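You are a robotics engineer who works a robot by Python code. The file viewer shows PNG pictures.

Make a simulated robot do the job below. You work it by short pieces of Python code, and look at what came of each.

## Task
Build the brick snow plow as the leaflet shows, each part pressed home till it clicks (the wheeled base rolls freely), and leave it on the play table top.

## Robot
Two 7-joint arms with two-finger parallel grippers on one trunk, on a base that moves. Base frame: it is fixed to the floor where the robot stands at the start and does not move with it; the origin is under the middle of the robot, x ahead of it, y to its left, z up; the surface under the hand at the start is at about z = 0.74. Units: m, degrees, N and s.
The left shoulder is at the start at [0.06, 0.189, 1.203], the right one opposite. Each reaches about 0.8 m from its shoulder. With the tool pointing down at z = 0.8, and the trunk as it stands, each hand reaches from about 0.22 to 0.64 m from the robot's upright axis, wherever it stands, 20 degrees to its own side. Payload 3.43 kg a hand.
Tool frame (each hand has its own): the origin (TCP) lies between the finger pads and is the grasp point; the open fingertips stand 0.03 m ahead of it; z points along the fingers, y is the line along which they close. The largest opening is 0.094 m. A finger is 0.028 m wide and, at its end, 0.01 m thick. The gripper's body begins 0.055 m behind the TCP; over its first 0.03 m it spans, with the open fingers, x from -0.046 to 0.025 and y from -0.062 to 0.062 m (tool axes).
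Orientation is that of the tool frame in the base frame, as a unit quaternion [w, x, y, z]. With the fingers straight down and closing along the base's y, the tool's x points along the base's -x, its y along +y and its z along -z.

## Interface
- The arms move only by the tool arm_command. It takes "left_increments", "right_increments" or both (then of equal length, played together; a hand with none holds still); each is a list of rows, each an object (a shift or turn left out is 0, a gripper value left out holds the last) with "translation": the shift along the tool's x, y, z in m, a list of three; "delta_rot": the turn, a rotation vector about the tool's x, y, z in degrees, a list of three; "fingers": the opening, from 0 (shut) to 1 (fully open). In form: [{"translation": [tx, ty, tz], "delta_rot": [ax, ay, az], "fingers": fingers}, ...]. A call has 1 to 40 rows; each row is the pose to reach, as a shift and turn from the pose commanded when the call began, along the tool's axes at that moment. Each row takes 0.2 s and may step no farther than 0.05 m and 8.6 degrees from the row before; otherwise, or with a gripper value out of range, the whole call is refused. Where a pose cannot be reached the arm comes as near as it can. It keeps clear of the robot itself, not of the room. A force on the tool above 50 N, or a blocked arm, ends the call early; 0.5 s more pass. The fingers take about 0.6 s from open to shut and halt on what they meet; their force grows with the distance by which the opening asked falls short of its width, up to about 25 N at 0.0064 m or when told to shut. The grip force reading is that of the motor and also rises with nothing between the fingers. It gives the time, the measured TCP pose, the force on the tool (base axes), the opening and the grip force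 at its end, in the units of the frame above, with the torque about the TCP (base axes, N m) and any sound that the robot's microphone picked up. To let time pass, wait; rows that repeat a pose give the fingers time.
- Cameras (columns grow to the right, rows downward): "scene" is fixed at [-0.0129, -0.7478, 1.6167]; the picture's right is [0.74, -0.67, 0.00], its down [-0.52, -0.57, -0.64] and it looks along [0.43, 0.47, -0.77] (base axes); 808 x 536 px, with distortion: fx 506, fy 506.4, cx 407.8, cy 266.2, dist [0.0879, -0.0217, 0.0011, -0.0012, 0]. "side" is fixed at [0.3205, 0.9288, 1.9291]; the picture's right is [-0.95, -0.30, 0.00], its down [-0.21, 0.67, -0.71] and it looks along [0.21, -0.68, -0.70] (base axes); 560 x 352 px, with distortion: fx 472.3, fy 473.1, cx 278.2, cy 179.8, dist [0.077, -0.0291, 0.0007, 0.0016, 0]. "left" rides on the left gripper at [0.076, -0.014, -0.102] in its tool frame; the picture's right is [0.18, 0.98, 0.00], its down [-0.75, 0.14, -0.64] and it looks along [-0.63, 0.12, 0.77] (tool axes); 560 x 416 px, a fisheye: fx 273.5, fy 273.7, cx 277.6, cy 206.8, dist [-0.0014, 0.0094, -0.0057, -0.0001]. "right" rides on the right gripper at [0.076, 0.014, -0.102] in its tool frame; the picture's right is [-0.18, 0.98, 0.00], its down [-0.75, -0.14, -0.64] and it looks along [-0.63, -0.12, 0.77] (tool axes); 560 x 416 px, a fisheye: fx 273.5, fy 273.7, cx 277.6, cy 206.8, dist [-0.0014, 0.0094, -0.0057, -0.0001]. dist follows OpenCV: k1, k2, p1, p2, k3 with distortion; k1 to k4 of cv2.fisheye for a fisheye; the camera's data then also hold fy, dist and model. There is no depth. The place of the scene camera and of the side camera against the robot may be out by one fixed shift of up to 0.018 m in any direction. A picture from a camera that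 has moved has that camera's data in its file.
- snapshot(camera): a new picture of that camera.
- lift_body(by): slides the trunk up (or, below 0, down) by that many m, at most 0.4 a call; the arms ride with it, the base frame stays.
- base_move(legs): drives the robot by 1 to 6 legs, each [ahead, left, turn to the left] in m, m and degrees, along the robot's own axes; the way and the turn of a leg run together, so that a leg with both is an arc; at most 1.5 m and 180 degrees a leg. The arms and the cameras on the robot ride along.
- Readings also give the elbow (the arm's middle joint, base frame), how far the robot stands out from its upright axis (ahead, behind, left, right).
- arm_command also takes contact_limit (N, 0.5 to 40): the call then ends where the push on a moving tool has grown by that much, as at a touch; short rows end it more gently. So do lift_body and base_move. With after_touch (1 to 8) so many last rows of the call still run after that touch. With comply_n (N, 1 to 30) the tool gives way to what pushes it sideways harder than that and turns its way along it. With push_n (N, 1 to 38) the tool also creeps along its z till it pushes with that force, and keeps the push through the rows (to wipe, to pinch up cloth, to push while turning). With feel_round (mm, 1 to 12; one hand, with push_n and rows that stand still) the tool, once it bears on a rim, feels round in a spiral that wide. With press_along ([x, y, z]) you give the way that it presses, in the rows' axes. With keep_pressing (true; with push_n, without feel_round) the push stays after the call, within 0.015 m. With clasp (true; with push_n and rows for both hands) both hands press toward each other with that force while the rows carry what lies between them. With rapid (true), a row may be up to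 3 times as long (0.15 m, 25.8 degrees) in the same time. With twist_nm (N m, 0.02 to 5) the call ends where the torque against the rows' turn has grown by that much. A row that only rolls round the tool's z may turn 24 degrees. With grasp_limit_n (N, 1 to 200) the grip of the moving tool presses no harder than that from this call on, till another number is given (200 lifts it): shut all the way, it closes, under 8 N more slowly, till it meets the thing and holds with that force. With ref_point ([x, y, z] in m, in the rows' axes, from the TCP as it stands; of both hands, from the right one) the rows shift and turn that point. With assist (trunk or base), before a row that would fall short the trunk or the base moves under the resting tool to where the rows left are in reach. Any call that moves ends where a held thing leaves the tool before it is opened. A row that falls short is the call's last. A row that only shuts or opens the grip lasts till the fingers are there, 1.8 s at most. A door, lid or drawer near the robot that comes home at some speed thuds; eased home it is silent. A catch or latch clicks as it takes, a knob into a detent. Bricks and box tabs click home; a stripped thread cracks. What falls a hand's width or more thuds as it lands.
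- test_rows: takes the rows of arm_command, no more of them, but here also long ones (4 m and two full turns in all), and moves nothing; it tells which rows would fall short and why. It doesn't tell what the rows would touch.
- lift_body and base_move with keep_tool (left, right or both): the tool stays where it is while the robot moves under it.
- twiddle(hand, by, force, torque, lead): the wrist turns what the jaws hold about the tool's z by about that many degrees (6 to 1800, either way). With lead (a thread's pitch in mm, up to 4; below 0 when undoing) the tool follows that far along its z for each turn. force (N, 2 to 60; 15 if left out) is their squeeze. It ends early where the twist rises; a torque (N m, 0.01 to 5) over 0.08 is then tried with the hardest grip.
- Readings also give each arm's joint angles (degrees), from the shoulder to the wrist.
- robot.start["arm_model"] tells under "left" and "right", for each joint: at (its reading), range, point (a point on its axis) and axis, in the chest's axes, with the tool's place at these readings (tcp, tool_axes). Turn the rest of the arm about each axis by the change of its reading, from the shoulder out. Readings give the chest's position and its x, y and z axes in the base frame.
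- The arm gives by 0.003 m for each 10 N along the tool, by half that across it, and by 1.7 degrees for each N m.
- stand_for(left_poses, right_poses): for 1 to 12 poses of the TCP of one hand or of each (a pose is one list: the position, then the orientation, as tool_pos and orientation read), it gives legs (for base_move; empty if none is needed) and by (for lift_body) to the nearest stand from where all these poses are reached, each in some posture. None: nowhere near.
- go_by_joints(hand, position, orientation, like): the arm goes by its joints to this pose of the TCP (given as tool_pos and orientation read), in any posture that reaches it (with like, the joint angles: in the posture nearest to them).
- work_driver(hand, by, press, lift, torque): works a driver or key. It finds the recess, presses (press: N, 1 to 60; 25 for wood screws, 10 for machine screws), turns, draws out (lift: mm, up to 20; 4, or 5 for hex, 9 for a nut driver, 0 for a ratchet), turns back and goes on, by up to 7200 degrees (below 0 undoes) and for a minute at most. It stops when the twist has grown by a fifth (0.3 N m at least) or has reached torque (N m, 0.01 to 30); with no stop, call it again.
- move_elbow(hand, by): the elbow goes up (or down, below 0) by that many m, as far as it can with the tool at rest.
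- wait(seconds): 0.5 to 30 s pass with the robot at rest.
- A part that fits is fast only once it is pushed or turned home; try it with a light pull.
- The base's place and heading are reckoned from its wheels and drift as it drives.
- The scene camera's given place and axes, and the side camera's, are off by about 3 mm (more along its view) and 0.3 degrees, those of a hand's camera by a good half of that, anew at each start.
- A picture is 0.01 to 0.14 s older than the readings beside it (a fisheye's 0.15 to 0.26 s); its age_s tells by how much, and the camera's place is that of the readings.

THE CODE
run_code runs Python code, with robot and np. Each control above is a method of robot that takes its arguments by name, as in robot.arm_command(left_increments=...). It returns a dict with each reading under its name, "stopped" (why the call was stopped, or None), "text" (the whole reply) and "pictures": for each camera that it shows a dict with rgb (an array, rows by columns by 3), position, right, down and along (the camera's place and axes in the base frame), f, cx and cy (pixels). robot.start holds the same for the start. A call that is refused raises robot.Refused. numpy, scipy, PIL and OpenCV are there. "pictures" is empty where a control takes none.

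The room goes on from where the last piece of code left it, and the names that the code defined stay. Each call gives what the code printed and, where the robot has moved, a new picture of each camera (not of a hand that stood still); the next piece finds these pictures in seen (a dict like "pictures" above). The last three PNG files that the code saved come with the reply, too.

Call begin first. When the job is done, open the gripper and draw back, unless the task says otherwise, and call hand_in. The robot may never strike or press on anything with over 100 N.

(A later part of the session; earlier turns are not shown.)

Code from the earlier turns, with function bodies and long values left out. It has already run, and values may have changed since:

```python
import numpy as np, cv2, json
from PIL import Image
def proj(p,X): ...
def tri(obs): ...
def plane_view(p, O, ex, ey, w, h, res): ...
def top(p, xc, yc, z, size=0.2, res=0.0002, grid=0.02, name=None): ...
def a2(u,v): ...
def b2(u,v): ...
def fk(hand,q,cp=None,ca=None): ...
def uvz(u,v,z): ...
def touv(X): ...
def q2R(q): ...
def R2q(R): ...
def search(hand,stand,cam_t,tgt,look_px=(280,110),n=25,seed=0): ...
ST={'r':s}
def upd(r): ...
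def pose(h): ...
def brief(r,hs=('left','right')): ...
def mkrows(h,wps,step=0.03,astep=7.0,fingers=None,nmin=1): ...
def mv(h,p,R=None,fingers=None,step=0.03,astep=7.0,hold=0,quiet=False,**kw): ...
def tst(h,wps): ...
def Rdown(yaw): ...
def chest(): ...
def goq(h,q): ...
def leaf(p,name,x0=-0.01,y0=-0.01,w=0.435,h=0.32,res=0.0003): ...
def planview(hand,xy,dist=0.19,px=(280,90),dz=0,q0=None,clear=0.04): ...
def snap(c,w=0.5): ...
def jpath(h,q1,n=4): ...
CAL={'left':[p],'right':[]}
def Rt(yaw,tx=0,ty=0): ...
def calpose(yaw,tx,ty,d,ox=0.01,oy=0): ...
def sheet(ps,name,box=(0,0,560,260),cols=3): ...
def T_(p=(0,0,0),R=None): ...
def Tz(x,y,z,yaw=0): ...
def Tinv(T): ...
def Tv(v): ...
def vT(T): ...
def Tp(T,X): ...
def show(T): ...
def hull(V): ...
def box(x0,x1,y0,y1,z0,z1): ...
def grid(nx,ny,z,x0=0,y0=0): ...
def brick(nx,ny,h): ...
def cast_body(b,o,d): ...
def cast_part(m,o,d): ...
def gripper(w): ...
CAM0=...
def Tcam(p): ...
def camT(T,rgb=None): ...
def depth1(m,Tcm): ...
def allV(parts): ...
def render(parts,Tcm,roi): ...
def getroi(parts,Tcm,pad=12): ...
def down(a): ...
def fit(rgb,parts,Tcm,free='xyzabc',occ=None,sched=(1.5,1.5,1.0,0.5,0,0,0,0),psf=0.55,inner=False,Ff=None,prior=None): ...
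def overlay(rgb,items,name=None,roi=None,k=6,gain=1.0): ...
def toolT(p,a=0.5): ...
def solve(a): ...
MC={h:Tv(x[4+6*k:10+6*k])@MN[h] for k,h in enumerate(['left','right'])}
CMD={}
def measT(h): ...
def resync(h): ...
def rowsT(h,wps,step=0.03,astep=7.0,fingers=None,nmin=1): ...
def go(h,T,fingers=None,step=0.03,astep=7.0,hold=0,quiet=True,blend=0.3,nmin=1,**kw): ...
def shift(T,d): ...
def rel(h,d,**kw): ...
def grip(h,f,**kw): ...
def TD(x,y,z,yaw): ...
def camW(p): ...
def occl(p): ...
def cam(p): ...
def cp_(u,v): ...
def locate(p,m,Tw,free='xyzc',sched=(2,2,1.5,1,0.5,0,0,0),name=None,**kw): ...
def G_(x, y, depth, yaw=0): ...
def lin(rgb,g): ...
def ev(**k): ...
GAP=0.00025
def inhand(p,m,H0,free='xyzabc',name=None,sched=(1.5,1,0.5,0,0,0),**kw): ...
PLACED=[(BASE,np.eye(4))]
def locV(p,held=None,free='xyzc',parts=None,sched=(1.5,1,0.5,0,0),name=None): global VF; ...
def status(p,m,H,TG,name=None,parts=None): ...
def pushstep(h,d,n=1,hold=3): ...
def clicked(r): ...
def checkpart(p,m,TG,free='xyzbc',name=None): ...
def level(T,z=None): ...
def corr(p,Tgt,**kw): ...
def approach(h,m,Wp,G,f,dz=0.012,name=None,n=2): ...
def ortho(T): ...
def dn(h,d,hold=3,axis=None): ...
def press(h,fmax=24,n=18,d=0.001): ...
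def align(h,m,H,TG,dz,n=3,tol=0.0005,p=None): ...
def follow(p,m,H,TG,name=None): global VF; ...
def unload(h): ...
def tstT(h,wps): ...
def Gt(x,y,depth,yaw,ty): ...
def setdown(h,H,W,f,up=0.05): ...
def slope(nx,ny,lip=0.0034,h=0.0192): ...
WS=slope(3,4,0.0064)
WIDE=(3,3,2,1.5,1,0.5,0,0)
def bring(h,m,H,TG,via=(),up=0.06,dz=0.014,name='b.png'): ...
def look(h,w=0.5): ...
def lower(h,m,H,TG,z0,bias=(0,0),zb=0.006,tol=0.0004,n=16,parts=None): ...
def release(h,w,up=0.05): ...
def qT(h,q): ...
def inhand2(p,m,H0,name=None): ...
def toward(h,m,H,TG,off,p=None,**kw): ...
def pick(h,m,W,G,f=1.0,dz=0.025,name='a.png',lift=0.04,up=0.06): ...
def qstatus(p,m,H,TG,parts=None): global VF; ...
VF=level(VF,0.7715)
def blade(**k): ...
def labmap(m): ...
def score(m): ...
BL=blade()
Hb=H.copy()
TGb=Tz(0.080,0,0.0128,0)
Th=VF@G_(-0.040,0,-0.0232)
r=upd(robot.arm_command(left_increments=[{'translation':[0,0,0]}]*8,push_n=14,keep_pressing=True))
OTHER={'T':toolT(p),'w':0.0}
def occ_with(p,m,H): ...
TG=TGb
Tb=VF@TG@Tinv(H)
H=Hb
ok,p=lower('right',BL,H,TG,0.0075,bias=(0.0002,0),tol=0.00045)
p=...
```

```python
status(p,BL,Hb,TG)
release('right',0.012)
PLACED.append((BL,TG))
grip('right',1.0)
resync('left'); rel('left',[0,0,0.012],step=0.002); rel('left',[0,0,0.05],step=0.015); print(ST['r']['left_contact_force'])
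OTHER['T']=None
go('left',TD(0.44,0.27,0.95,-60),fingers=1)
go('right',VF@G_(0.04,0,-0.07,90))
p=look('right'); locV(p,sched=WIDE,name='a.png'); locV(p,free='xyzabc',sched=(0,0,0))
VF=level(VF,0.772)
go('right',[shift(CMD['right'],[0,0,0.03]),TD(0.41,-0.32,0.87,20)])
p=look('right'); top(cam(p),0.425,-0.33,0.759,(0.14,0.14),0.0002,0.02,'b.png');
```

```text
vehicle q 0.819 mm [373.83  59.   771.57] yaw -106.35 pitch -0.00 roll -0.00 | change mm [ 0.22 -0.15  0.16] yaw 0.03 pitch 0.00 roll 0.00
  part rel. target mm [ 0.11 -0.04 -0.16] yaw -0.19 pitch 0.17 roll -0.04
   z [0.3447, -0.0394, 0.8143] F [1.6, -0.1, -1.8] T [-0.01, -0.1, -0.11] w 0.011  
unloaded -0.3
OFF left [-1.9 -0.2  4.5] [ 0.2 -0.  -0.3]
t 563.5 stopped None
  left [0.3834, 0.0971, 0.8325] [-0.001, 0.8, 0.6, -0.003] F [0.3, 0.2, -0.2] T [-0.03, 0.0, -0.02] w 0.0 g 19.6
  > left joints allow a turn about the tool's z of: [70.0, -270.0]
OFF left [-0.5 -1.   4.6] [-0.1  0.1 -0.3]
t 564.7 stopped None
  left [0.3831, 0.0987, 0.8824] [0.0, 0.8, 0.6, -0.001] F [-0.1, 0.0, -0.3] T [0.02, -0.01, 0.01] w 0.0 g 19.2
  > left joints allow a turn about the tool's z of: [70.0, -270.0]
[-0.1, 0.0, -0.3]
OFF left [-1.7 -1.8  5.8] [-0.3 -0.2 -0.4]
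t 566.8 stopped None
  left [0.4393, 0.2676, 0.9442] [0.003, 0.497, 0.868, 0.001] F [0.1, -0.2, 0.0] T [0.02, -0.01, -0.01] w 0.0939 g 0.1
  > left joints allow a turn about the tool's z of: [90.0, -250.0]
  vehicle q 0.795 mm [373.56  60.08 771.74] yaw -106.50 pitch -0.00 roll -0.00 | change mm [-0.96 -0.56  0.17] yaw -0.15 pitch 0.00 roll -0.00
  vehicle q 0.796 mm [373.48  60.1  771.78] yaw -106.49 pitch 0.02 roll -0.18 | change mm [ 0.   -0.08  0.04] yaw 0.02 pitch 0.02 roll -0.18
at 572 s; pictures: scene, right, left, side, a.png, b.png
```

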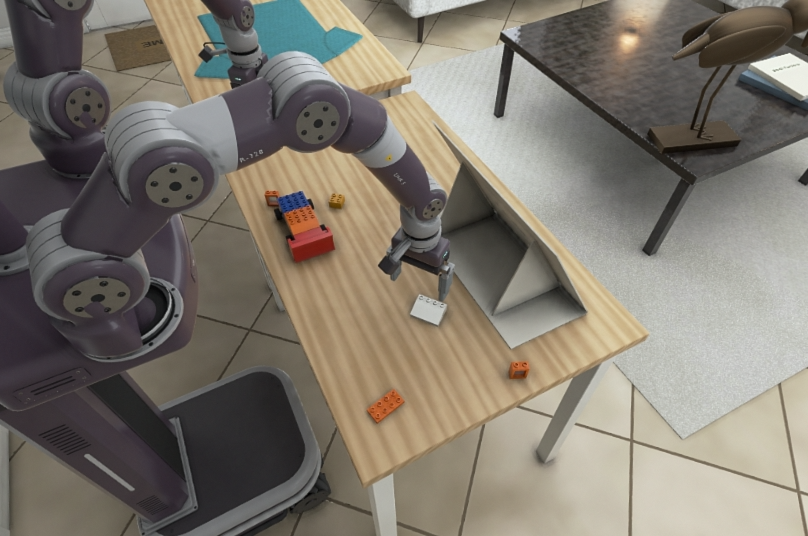

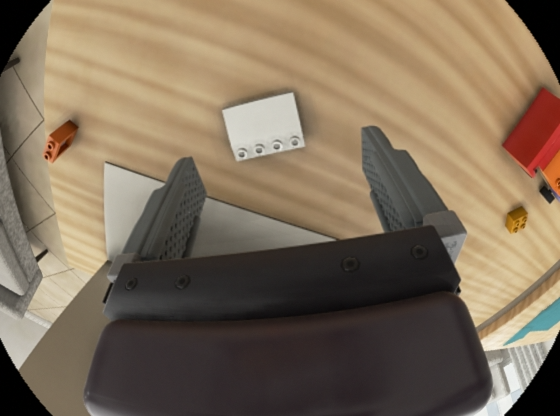

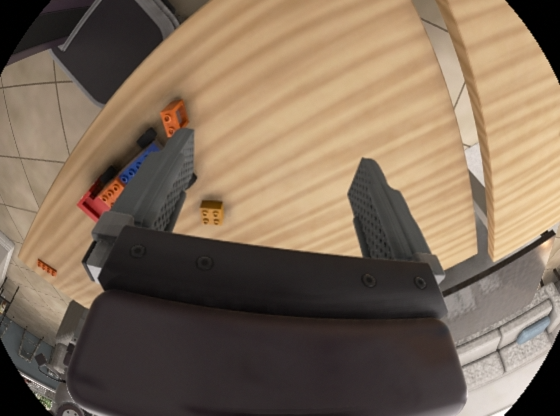

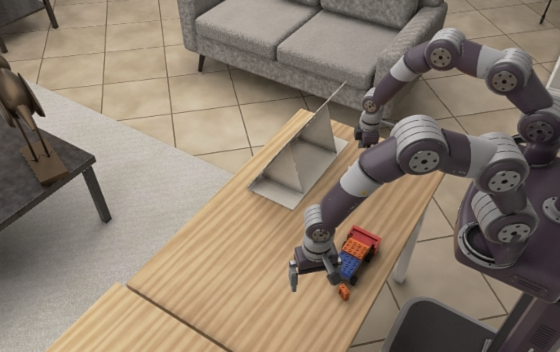

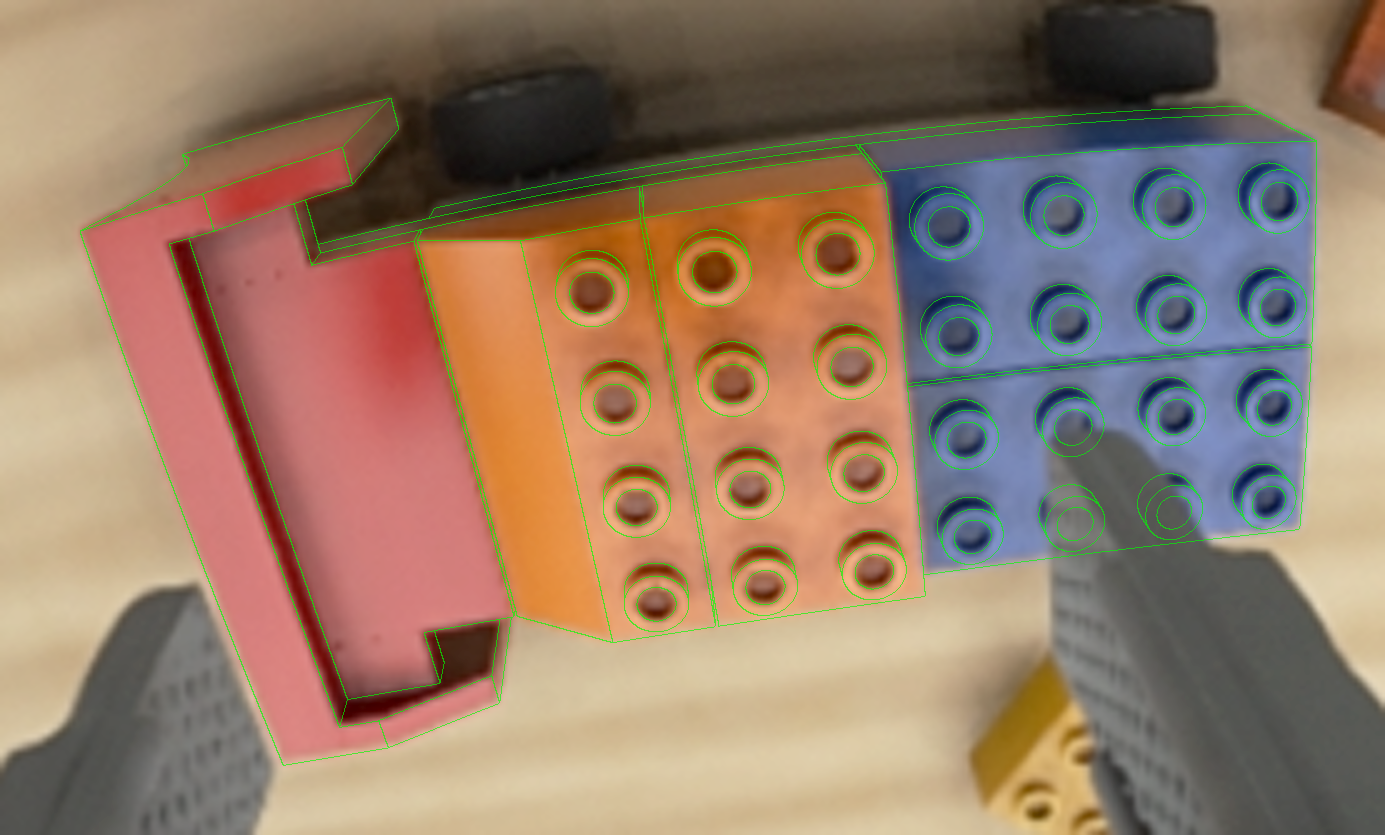

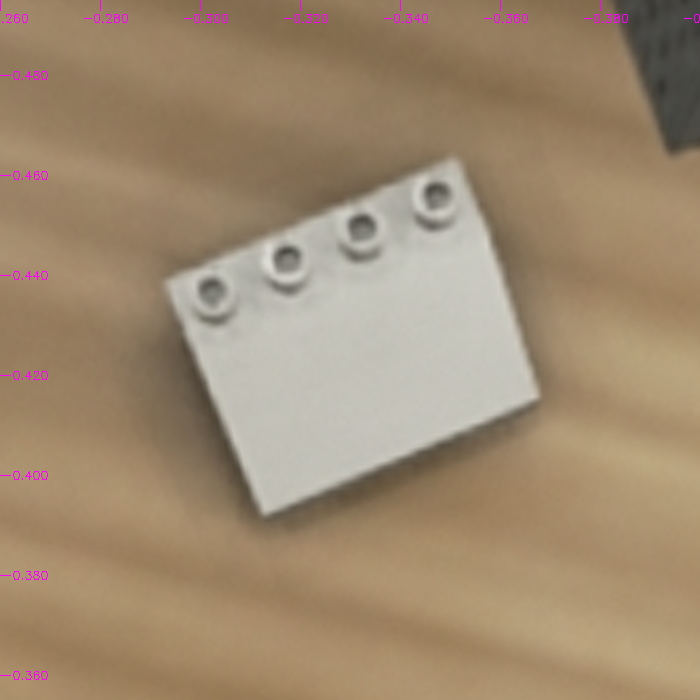

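```python
Ww=locate(p,WS,Tz(0.429,-0.332,0.7592,203),sched=WIDE,name='c.png')
G=G_(-0.002,0,0.0165,180)
H=pick('right',WS,level(Ww,0.7592),G,f=0.9)
TG=Tz(-0.024,0,0.0384,180)
p=bring('right',WS,H,TG,dz=0.016); print(ST['r']['right_joint angles'])
H2=inhand(p,WS,H,'xyzc',sched=(0,0,0),inner=True)
```

```text
fit q 0.914 mm [ 429.31 -331.22  759.23] yaw -156.90 pitch 0.00 roll -0.00 | moved 0.8
  first fit 0.886 mm [ 429.32 -331.1   760.23] yaw -156.97 pitch 0.00 roll 0.00
  fit q 0.854 mm [ 429.15 -330.84  758.9 ] yaw -156.95 pitch 0.00 roll -0.00 | moved 1.4
  corr (tool) mm [ 1.44 -0.05 25.32] deg [ 0.  -0.  -0.2]
  fit q 0.823 mm [ 429.56 -330.94  758.94] yaw -157.03 pitch -0.00 roll -0.00 | moved 0.4
  tool vs. grasp mm [ 1.53 -0.07 -1.28] yaw -0.36 pitch 0.03 roll -0.08 TCP [ 0.43   -0.3308  0.7737]
  width 0.063 [0.4, -0.1, 1.3]
  inhand q 0.842 change (part axes): mm [0.37 0.12 0.36] yaw 0.01 pitch -0.00 roll 0.00
  inhand q 0.845 change (part axes): mm [-0.04 -0.01 -0.04] yaw -0.04 pitch -0.19 roll 0.02
  joints [-2.0, 60.9, 21.2, 67.7, 0.1, 29.9, -36.3]
  vehicle q 0.738 mm [374.29  61.07 772.16] yaw -106.46 pitch -0.00 roll 0.00 | change mm [-1.16  0.42  0.16] yaw 0.04 pitch -0.00 roll 0.00
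  corr (tool) mm [-0.33 -0.21 11.58] deg [ 0.13  0.11 -0.07]
  vehicle q 0.802 mm [373.25  60.03 771.63] yaw -106.46 pitch 0.00 roll 0.00 | change mm [ 1.29 -0.71 -0.53] yaw 0.00 pitch 0.00 roll -0.00
  part rel. target mm [ 0.19 -1.41 15.61] yaw -0.06 pitch -0.15 roll 0.18
[-51.9, 65.1, 15.8, 58.1, 0.3, 40.7, 143.1]
  inhand q 0.81 change (part axes): mm [-0.26 -0.08 -0.39] yaw -0.05 pitch -0.00 roll -0.00
at 588 s; pictures: scene, right, side, c.png, a.png, b.png
```

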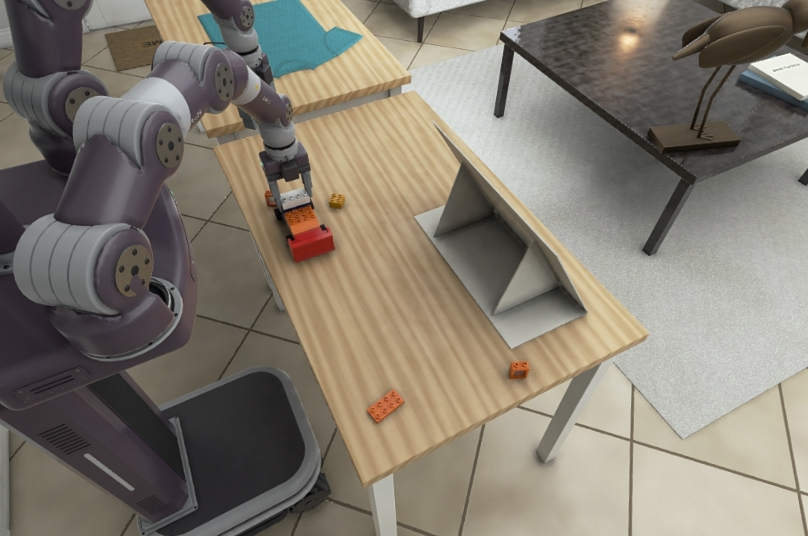

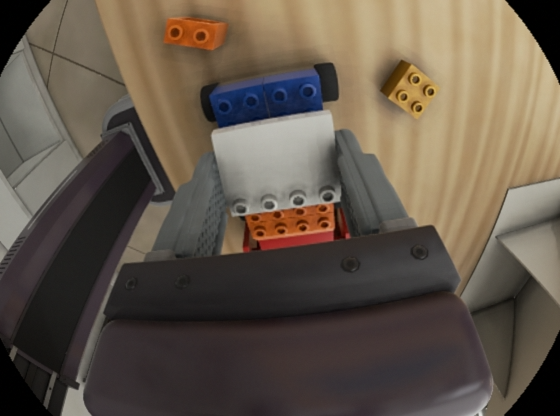

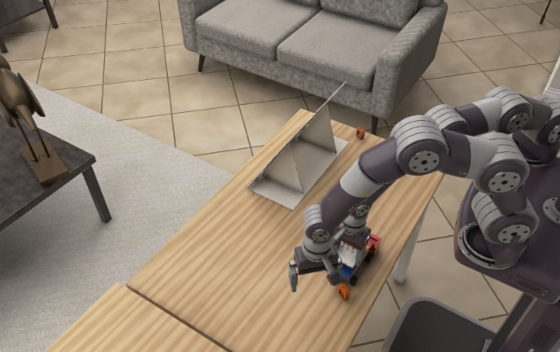

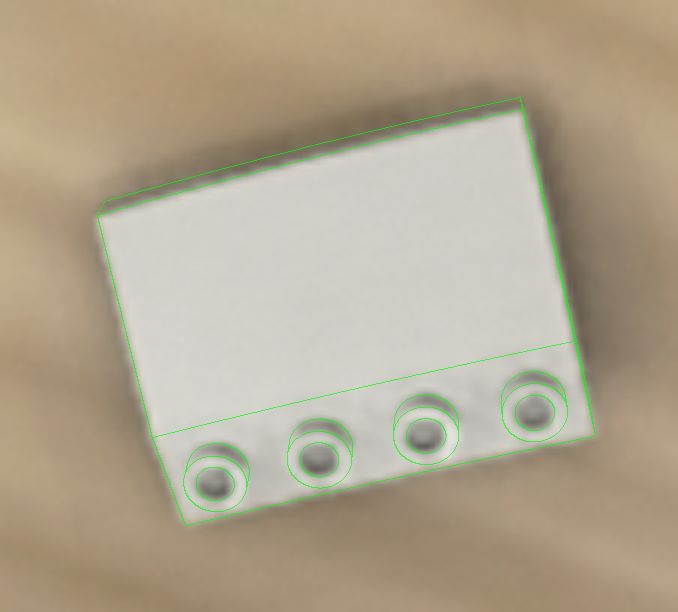

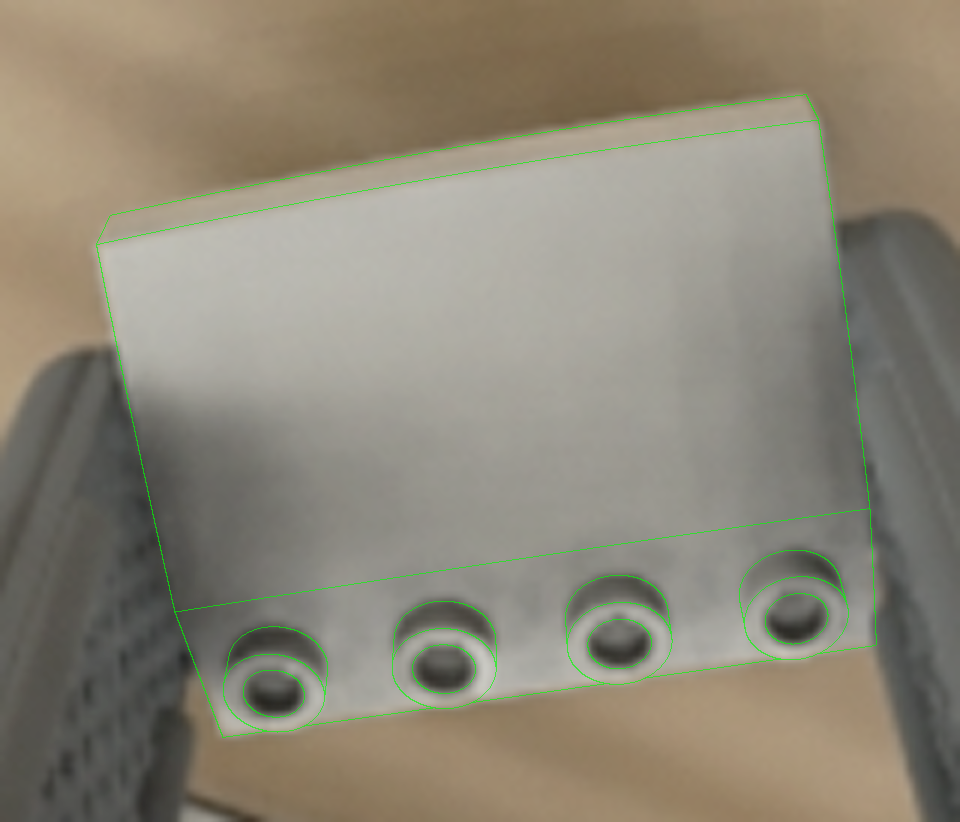

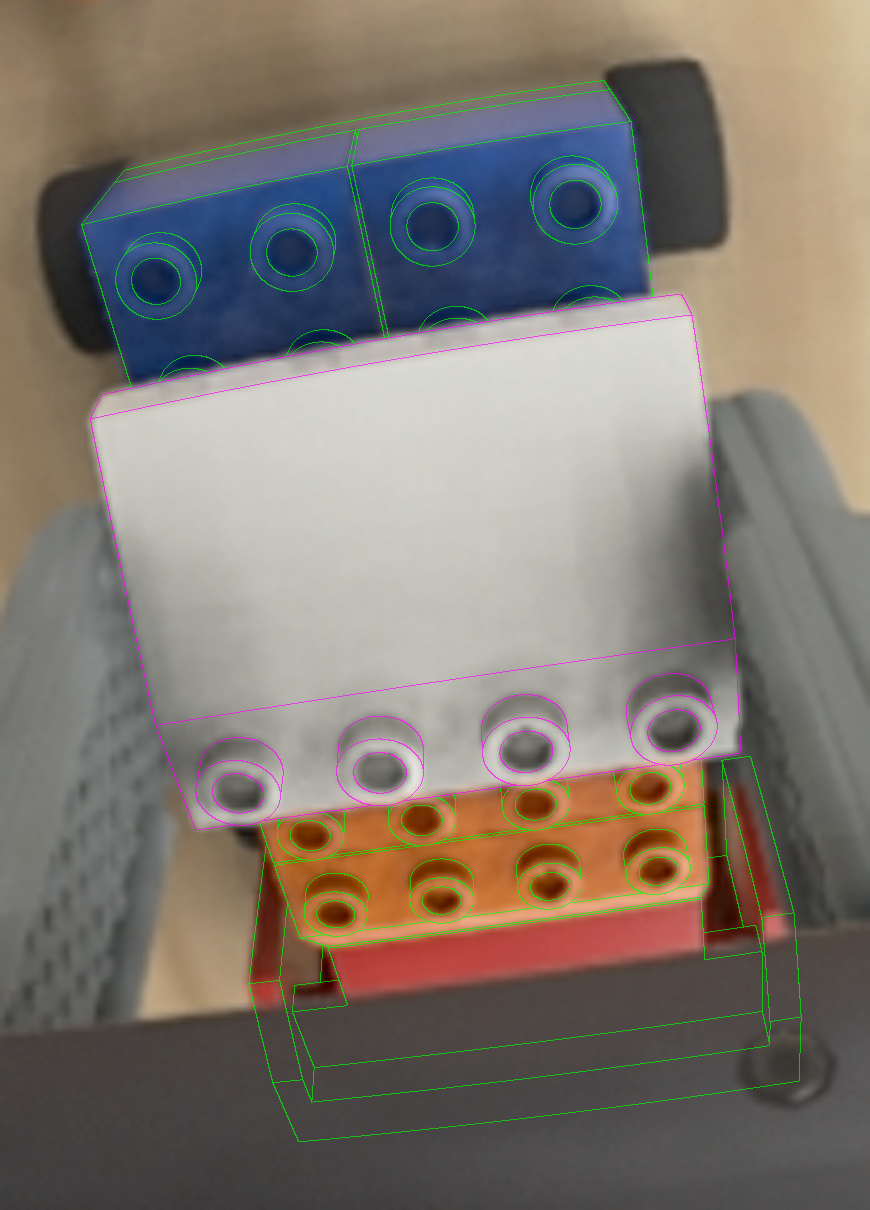

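```python
H=H@Tv(0.6*vT(Tinv(H)@H2))
ok,p=lower('right',WS,H,TG,0.0085,bias=(-0.0004,0),n=20)
print(ok)
if ok:
    print('click',press('right',fmax=36,n=22))
    p=look('right'); H2=inhand(p,WS,H,'xyzc',sched=(1,0.5,0,0),inner=True); follow(p,WS,H2,TG,'a.png')
```

```text
q 0.80 err(veh) mm [-0.02  1.45 15.38] yaw -0.08 tilt 0.18 -0.15 Fz -1.8
  q 0.81 err(veh) mm [0.03 0.44 8.97] yaw -0.07 tilt 0.16 -0.18 Fz 0.5
  q 0.81 err(veh) mm [0.04 0.45 8.95] yaw -0.09 tilt 0.16 -0.18 Fz -0.1
  q 0.81 err(veh) mm [-0.24 -0.36  8.89] yaw -0.10 tilt 0.14 -0.18 Fz 0.6
  q 0.81 err(veh) mm [-0.57 -0.51  7.53] yaw -0.09 tilt 0.15 -0.24 Fz -0.1
  q 0.80 err(veh) mm [-0.57 -0.07  7.43] yaw -0.09 tilt 0.15 -0.24 Fz -0.4
  q 0.80 err(veh) mm [ 0.26 -0.05  6.35] yaw -0.10 tilt 0.17 -0.19 Fz 0.3
  q 0.81 err(veh) mm [ 0.26 -0.04  6.35] yaw -0.09 tilt 0.17 -0.19 Fz -0.7
  q 0.80 err(veh) mm [-0.14 -0.51  6.15] yaw -0.07 tilt 0.16 -0.16 Fz -0.6
  q 0.81 err(veh) mm [-1.08  0.31  6.19] yaw -0.09 tilt 0.15 -0.23 Fz 0.2
  q 0.81 err(veh) mm [-1.09  0.33  6.18] yaw -0.09 tilt 0.15 -0.23 Fz -0.8
  q 0.81 err(veh) mm [-1.1   0.33  6.18] yaw -0.09 tilt 0.15 -0.23 Fz 0.0
  q 0.80 err(veh) mm [-0.64 -0.58  6.04] yaw -0.08 tilt 0.14 -0.25 Fz -0.1
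  q 0.81 err(veh) mm [-0.68 -0.16  6.02] yaw -0.09 tilt 0.14 -0.25 Fz -0.3
  q 0.81 err(veh) mm [-0.67  0.24  4.82] yaw -0.08 tilt 0.18 -0.19 Fz -0.1
  q 0.81 err(veh) mm [ 0.61 -0.6   4.6 ] yaw -0.11 tilt 0.16 -0.17 Fz -0.7
  q 0.81 err(veh) mm [0.65 0.17 5.4 ] yaw -0.08 tilt 0.13 -0.19 Fz 0.4
  q 0.81 err(veh) mm [ 0.27 -0.05  3.69] yaw 0.07 tilt 0.19 -0.19 Fz 0.3
  q 0.80 err(veh) mm [ 0.25 -0.12  3.63] yaw 0.02 tilt 0.10 -0.27 Fz 2.3
True
   z [0.3819, 0.0835, 0.828] F [0.4, -0.1, 5.3] T [-0.01, 0.01, -0.16] w 0.063  
   z [0.3818, 0.0833, 0.8278] F [-0.6, 1.0, 6.3] T [0.04, 0.06, -0.07] w 0.063  
   z [0.3809, 0.0844, 0.8281] F [-1.8, 0.0, 11.0] T [0.01, 0.06, -0.07] w 0.063  
   z [0.3812, 0.0834, 0.8269] F [-2.5, 0.3, 11.1] T [0.0, 0.08, -0.03] w 0.063  
   z [0.381, 0.083, 0.8268] F [-1.2, -0.1, 12.6] T [0.01, 0.04, -0.05] w 0.063  
   z [0.381, 0.0845, 0.827] F [-2.6, 1.0, 15.5] T [0.0, 0.08, -0.11] w 0.063  
   z [0.3811, 0.0849, 0.8269] F [-2.3, 2.0, 17.8] T [0.0, 0.05, -0.07] w 0.063  
   z [0.3812, 0.0849, 0.8269] F [-3.9, 0.8, 18.3] T [0.01, 0.14, -0.1] w 0.063  
   z [0.3812, 0.0849, 0.8269] F [-4.1, 1.5, 18.6] T [0.03, 0.11, -0.06] w 0.063  
   z [0.3818, 0.084, 0.8278] F [-3.4, 1.5, 23.5] T [-0.02, 0.1, -0.11] w 0.063  
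   z [0.3826, 0.086, 0.8276] F [-5.0, 1.6, 25.8] T [0.03, 0.16, -0.07] w 0.063  
   z [0.3826, 0.086, 0.8276] F [-4.5, 0.8, 24.5] T [0.01, 0.15, -0.01] w 0.063  
   z [0.3823, 0.085, 0.827] F [-2.5, 1.0, 26.0] T [0.03, 0.13, -0.05] w 0.063  
   z [0.3814, 0.0851, 0.8252] F [-3.7, 0.9, 24.2] T [-0.12, 0.15, -0.13] w 0.063  
   z [0.3813, 0.0851, 0.8252] F [-3.8, 0.7, 25.7] T [0.07, 0.14, -0.07] w 0.063  
   z [0.3814, 0.0852, 0.8251] F [-3.8, 0.8, 27.2] T [0.08, 0.22, -0.12] w 0.063  
   z [0.3813, 0.0846, 0.8251] F [-5.6, 1.9, 30.1] T [0.03, 0.19, -0.06] w 0.063  
   z [0.3823, 0.084, 0.8239] F [-4.6, 0.7, 31.4] T [0.07, 0.26, -0.14] w 0.063 ['heard: click'] 
click True
  inhand q 0.831 change (part axes): mm [-0.25  0.03  0.53] yaw 0.05 pitch 0.00 roll 0.00
  vehicle q 0.823 mm [376.01  62.18 771.85] yaw -106.72 pitch 0.00 roll 0.00 | change mm [-0.14  0.15  0.08] yaw 0.04 pitch 0.00 roll 0.00
  part rel. target mm [-0.68  0.14 -1.12] yaw -0.04 pitch -0.81 roll -0.01
at 628 s; pictures: scene, right, side, a.png
```

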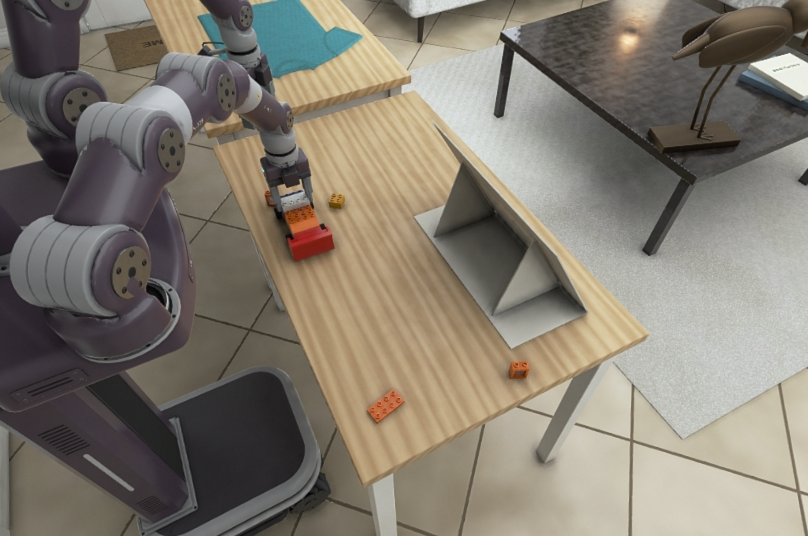

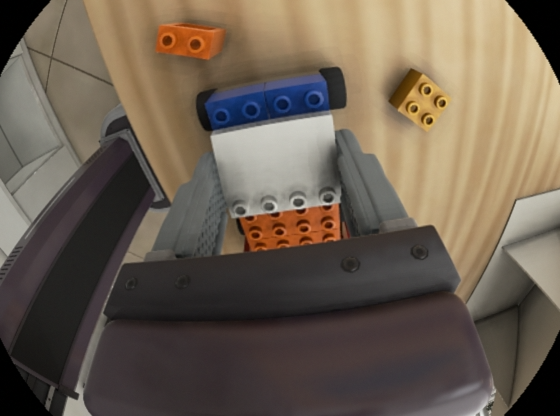

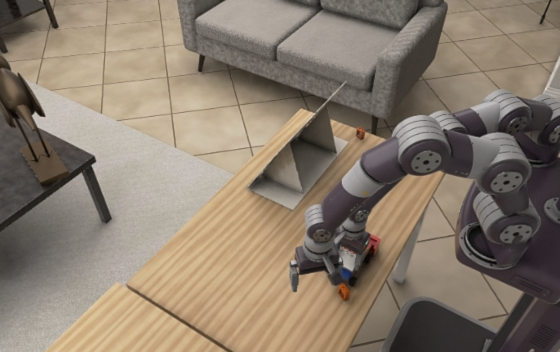

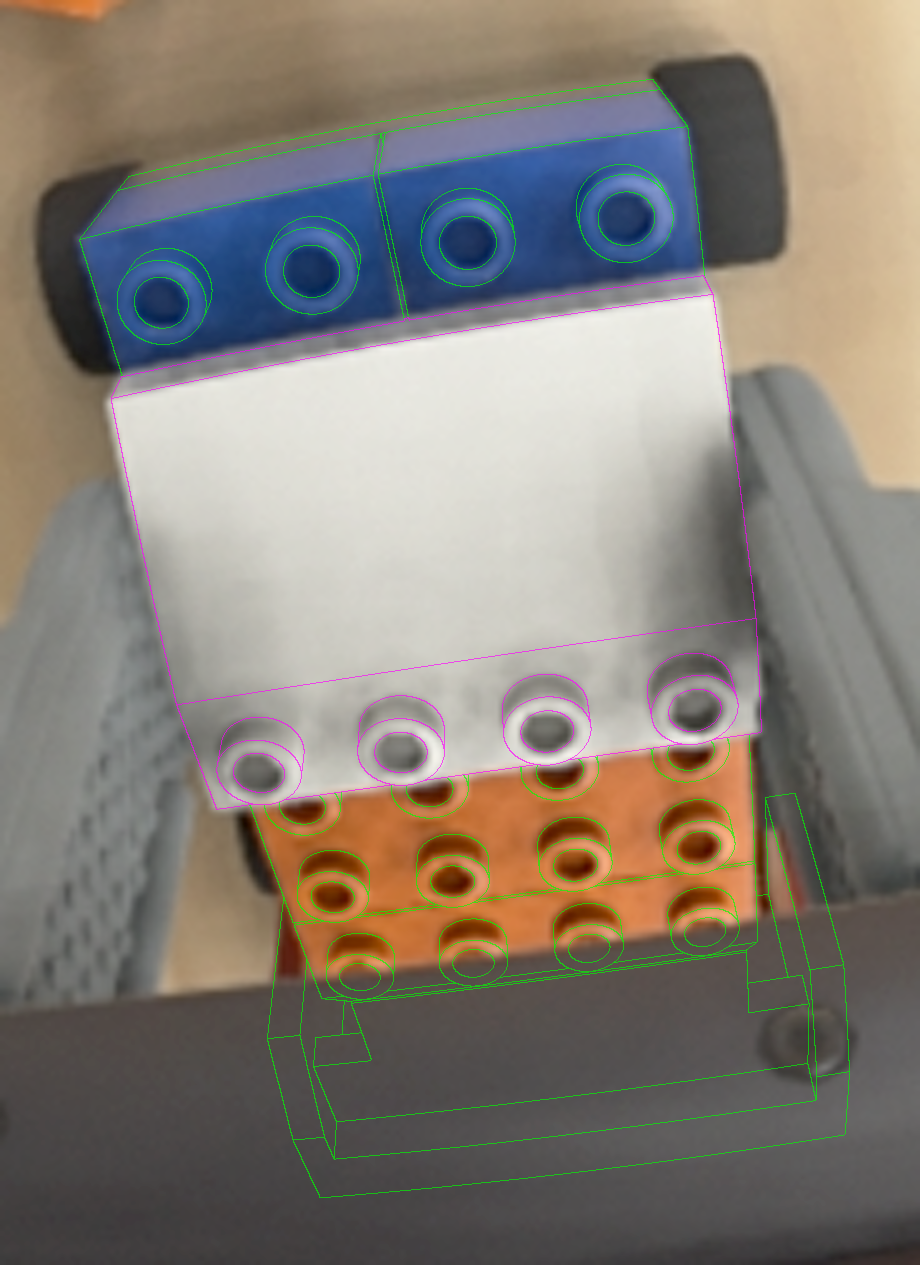

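```python
release('right',0.064)
PLACED.append((WS,TG))
p=look('right'); locV(p,sched=(2,1.5,1,0.5,0,0),name='c.png'); checkpart(p,WS,TG,'xyzc')
VF=level(VF,0.772)
go('right',[shift(CMD['right'],[0,0,0.05]),TD(0.36,-0.33,0.96,-40)])
resync('left')
c=cam(p); top(c,0.37,0.165,0.7824,(0.08,0.08),0.0002,0.02,'b.png')
WV=[]
for yaw in(-40,140):
    R=Rt(yaw,0,-28); go('left',[T_([0.40,0.2,0.93],R),T_(np.array([0.365,0.163,0.765])-R@np.array([0.02,0,0.095]),R)],step=0.02); WV.append(look('left')); print(ST['r']['left_joint angles'])
Image.fromarray(np.hstack([cv2.resize(q['rgb'][30:160,225:355],None,fx=5,fy=5,interpolation=cv2.INTER_CUBIC) for q in WV])).save('a.png')
```

```text
z [0.3825, 0.0843, 0.8232] F [-4.0, 0.2, 7.8] T [0.35, -0.04, 0.1] w 0.063  
   z [0.3823, 0.0838, 0.8233] F [1.3, -0.5, 1.8] T [0.12, -0.05, -0.03] w 0.063  
unloaded 2.1
  vehicle q 0.782 mm [374.75  61.19 772.11] yaw -106.60 pitch 0.00 roll -0.00 | change mm [ 1.31 -0.92  0.26] yaw 0.12 pitch 0.00 roll -0.00
  part vs. plan q 0.881 mm [-0.14 -0.02 -0.25] yaw 0.02 pitch 0.00 roll 0.00
[42.8, -1.7, 92.6, 81.2, 97.5, 26.0, -163.7]
OFF left [-51.  -12.5   7.5] [ 66.5   1.1 125. ]
t 645.2 stopped None
  left [0.3565, 0.1865, 0.8756] [0.24, 0.012, 0.971, -0.01] F [-0.1, -0.5, -1.3] T [0.0, -0.01, -0.02] w 0.0939 g 0.1
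  > left hand out of reach, approached as far as the arm can: row 6 (row 6: joint 3, 7 at its end (1 is at the shoulder); short by 0.0 m and 4.0 degrees)
  > left joints allow a turn about the tool's z of: [0.0, -350.0]
[30.7, -10.8, 96.2, 87.7, 155.4, 21.4, -172.4]
at 646 s; pictures: scene, right, left, side, c.png, b.png, a.png
```

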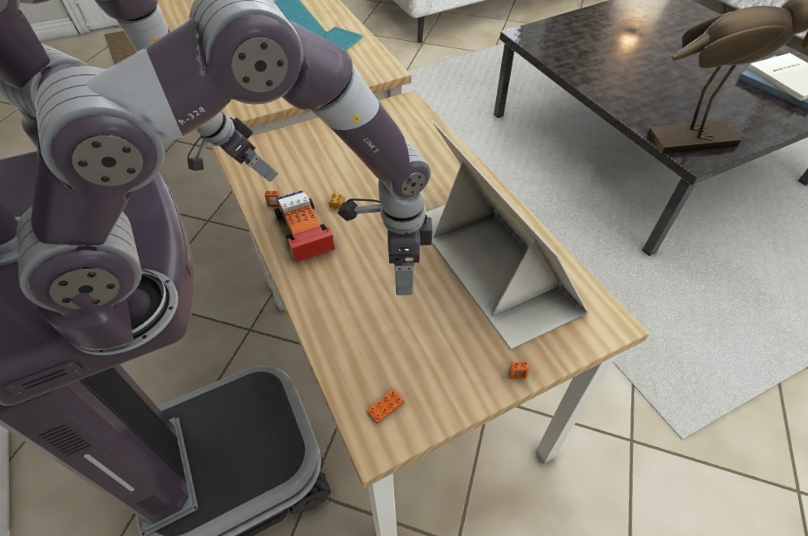

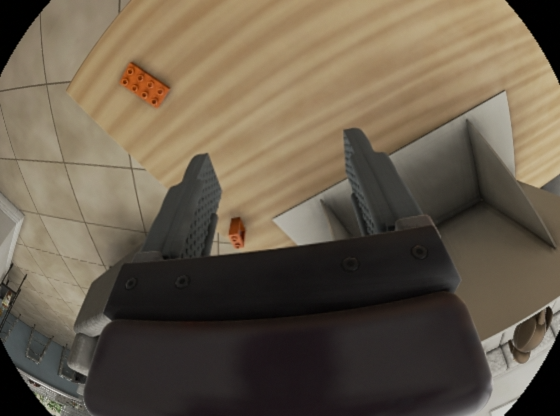

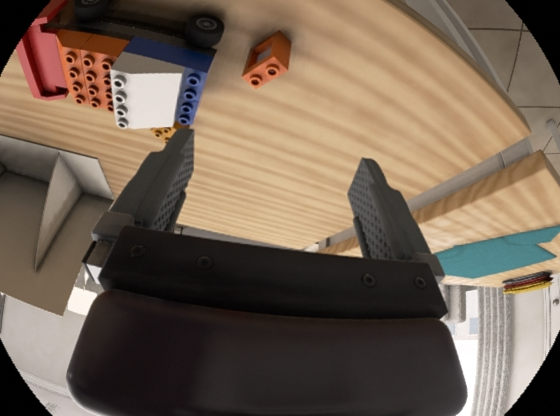

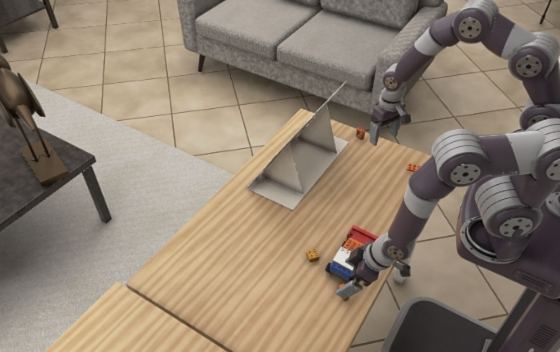

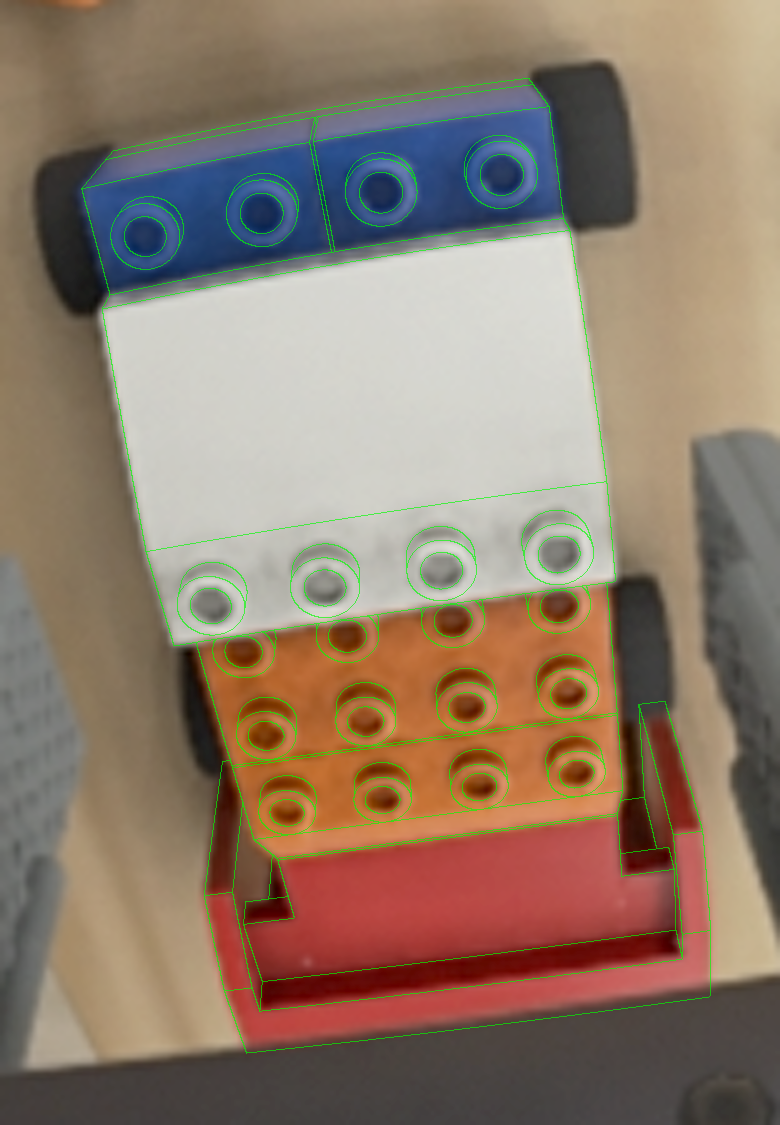

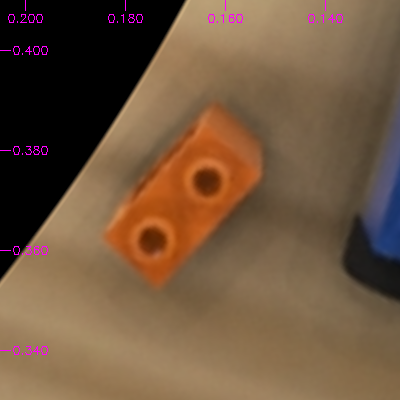

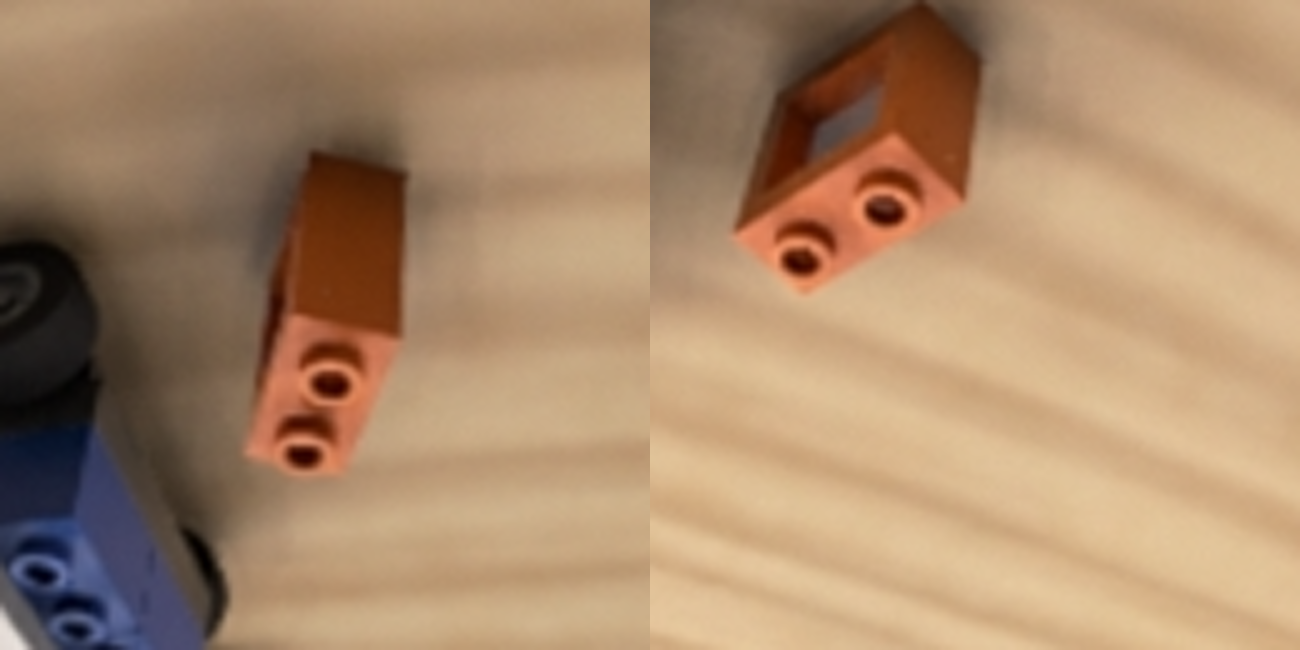

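```python
r=upd(robot.lift_body(by=0.12)); brief(r,['left']); resync('left'); resync('right')
q2=[35,35,30,90,0,25,-45]; T=qT('left',q2); print(show(T))
try:
    r=upd(robot.go_by_joints(hand='left',position=[float(x) for x in T[:3,3]],orientation=R2q(T[:3,:3]),like=q2)); brief(r,['left']); print(r['left_joint angles'])
except robot.Refused as e: print(e)
resync('left')
def window(sill=0.0064,head=0.0064,post=0.005,pane=0.0,h=0.0384):
    x=0.016-GAP;y=0.008-GAP
    return dict(bodies=[box(-x,x,-y,y,-head,0),box(-x,x,-y,y,-h,-h+sill),box(-x,-x+post,-y,y,-h,0),box(x-post,x,-y,y,-h,0),box(-x+0.001,x-0.001,pane-0.001,pane+0.001,-h+0.001,-0.001)],studs=grid(2,1,0),merge=True,h=h)
WN=window(); Wwin=Tz(0.3675,0.1695,0.7784,-43)
ims=[]
for q in [CAL['left'][0],CAL['left'][6],CAL['left'][8],CAL['left'][11],CAL['right'][5],CAL['right'][8],WV[0],WV[1]]:
    C=camW(q); T,info=fit(q['rgb'],WN,Tinv(C)@Wwin,'xyzc',occl(q),sched=WIDE); print(info['q'],show(C@T))
    c=proj(CAM0,Tp(T,[[0,0,-0.019]]))[0].astype(int); c=np.maximum(c,35)
    ims.append(overlay(q['rgb'],[(WN,T,(0,255,0))],None,roi=(c[0]-35,c[1]-35,c[0]+35,c[1]+35),k=5))
Image.fromarray(np.vstack([np.hstack(ims[:4]),np.hstack(ims[4:])])).save('a.png')
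```

```text
t 647.6 stopped None
  left [0.3573, 0.1869, 0.9964] [0.24, 0.013, 0.971, -0.01] F [0.7, -0.3, -1.6] T [0.0, 0.02, -0.01] w 0.0939 g 0.0
mm [ 440.12  273.67 1036.46] yaw 155.18 pitch 0.02 roll -179.95
t 650.8 stopped None
  left [0.4411, 0.2734, 1.038] [-0.001, 0.215, 0.977, -0.003] F [0.7, 0.5, 2.4] T [-0.01, 0.0, 0.01] w 0.0939 g 0.0
[35.2, 33.4, 37.5, 84.2, 0.6, 24.9, -45.7]
0.807 mm [368.4  167.17 779.54] yaw -42.56 pitch 0.00 roll 0.00
0.851 mm [367.99 168.07 778.35] yaw -42.63 pitch 0.00 roll -0.00
0.763 mm [367.4  169.88 775.33] yaw -42.34 pitch 0.00 roll -0.00
0.737 mm [366.4  168.97 777.51] yaw -42.92 pitch 0.00 roll 0.00
0.807 mm [368.26 167.14 779.26] yaw -42.87 pitch 0.00 roll 0.00
0.633 mm [367.35 168.43 778.16] yaw -42.84 pitch 0.00 roll 0.00
0.867 mm [368.47 168.64 779.28] yaw -42.47 pitch 0.00 roll 0.00
0.863 mm [368.88 168.69 779.47] yaw -42.39 pitch 0.00 roll -0.00
at 651 s; pictures: scene, right, left, side, a.png
```

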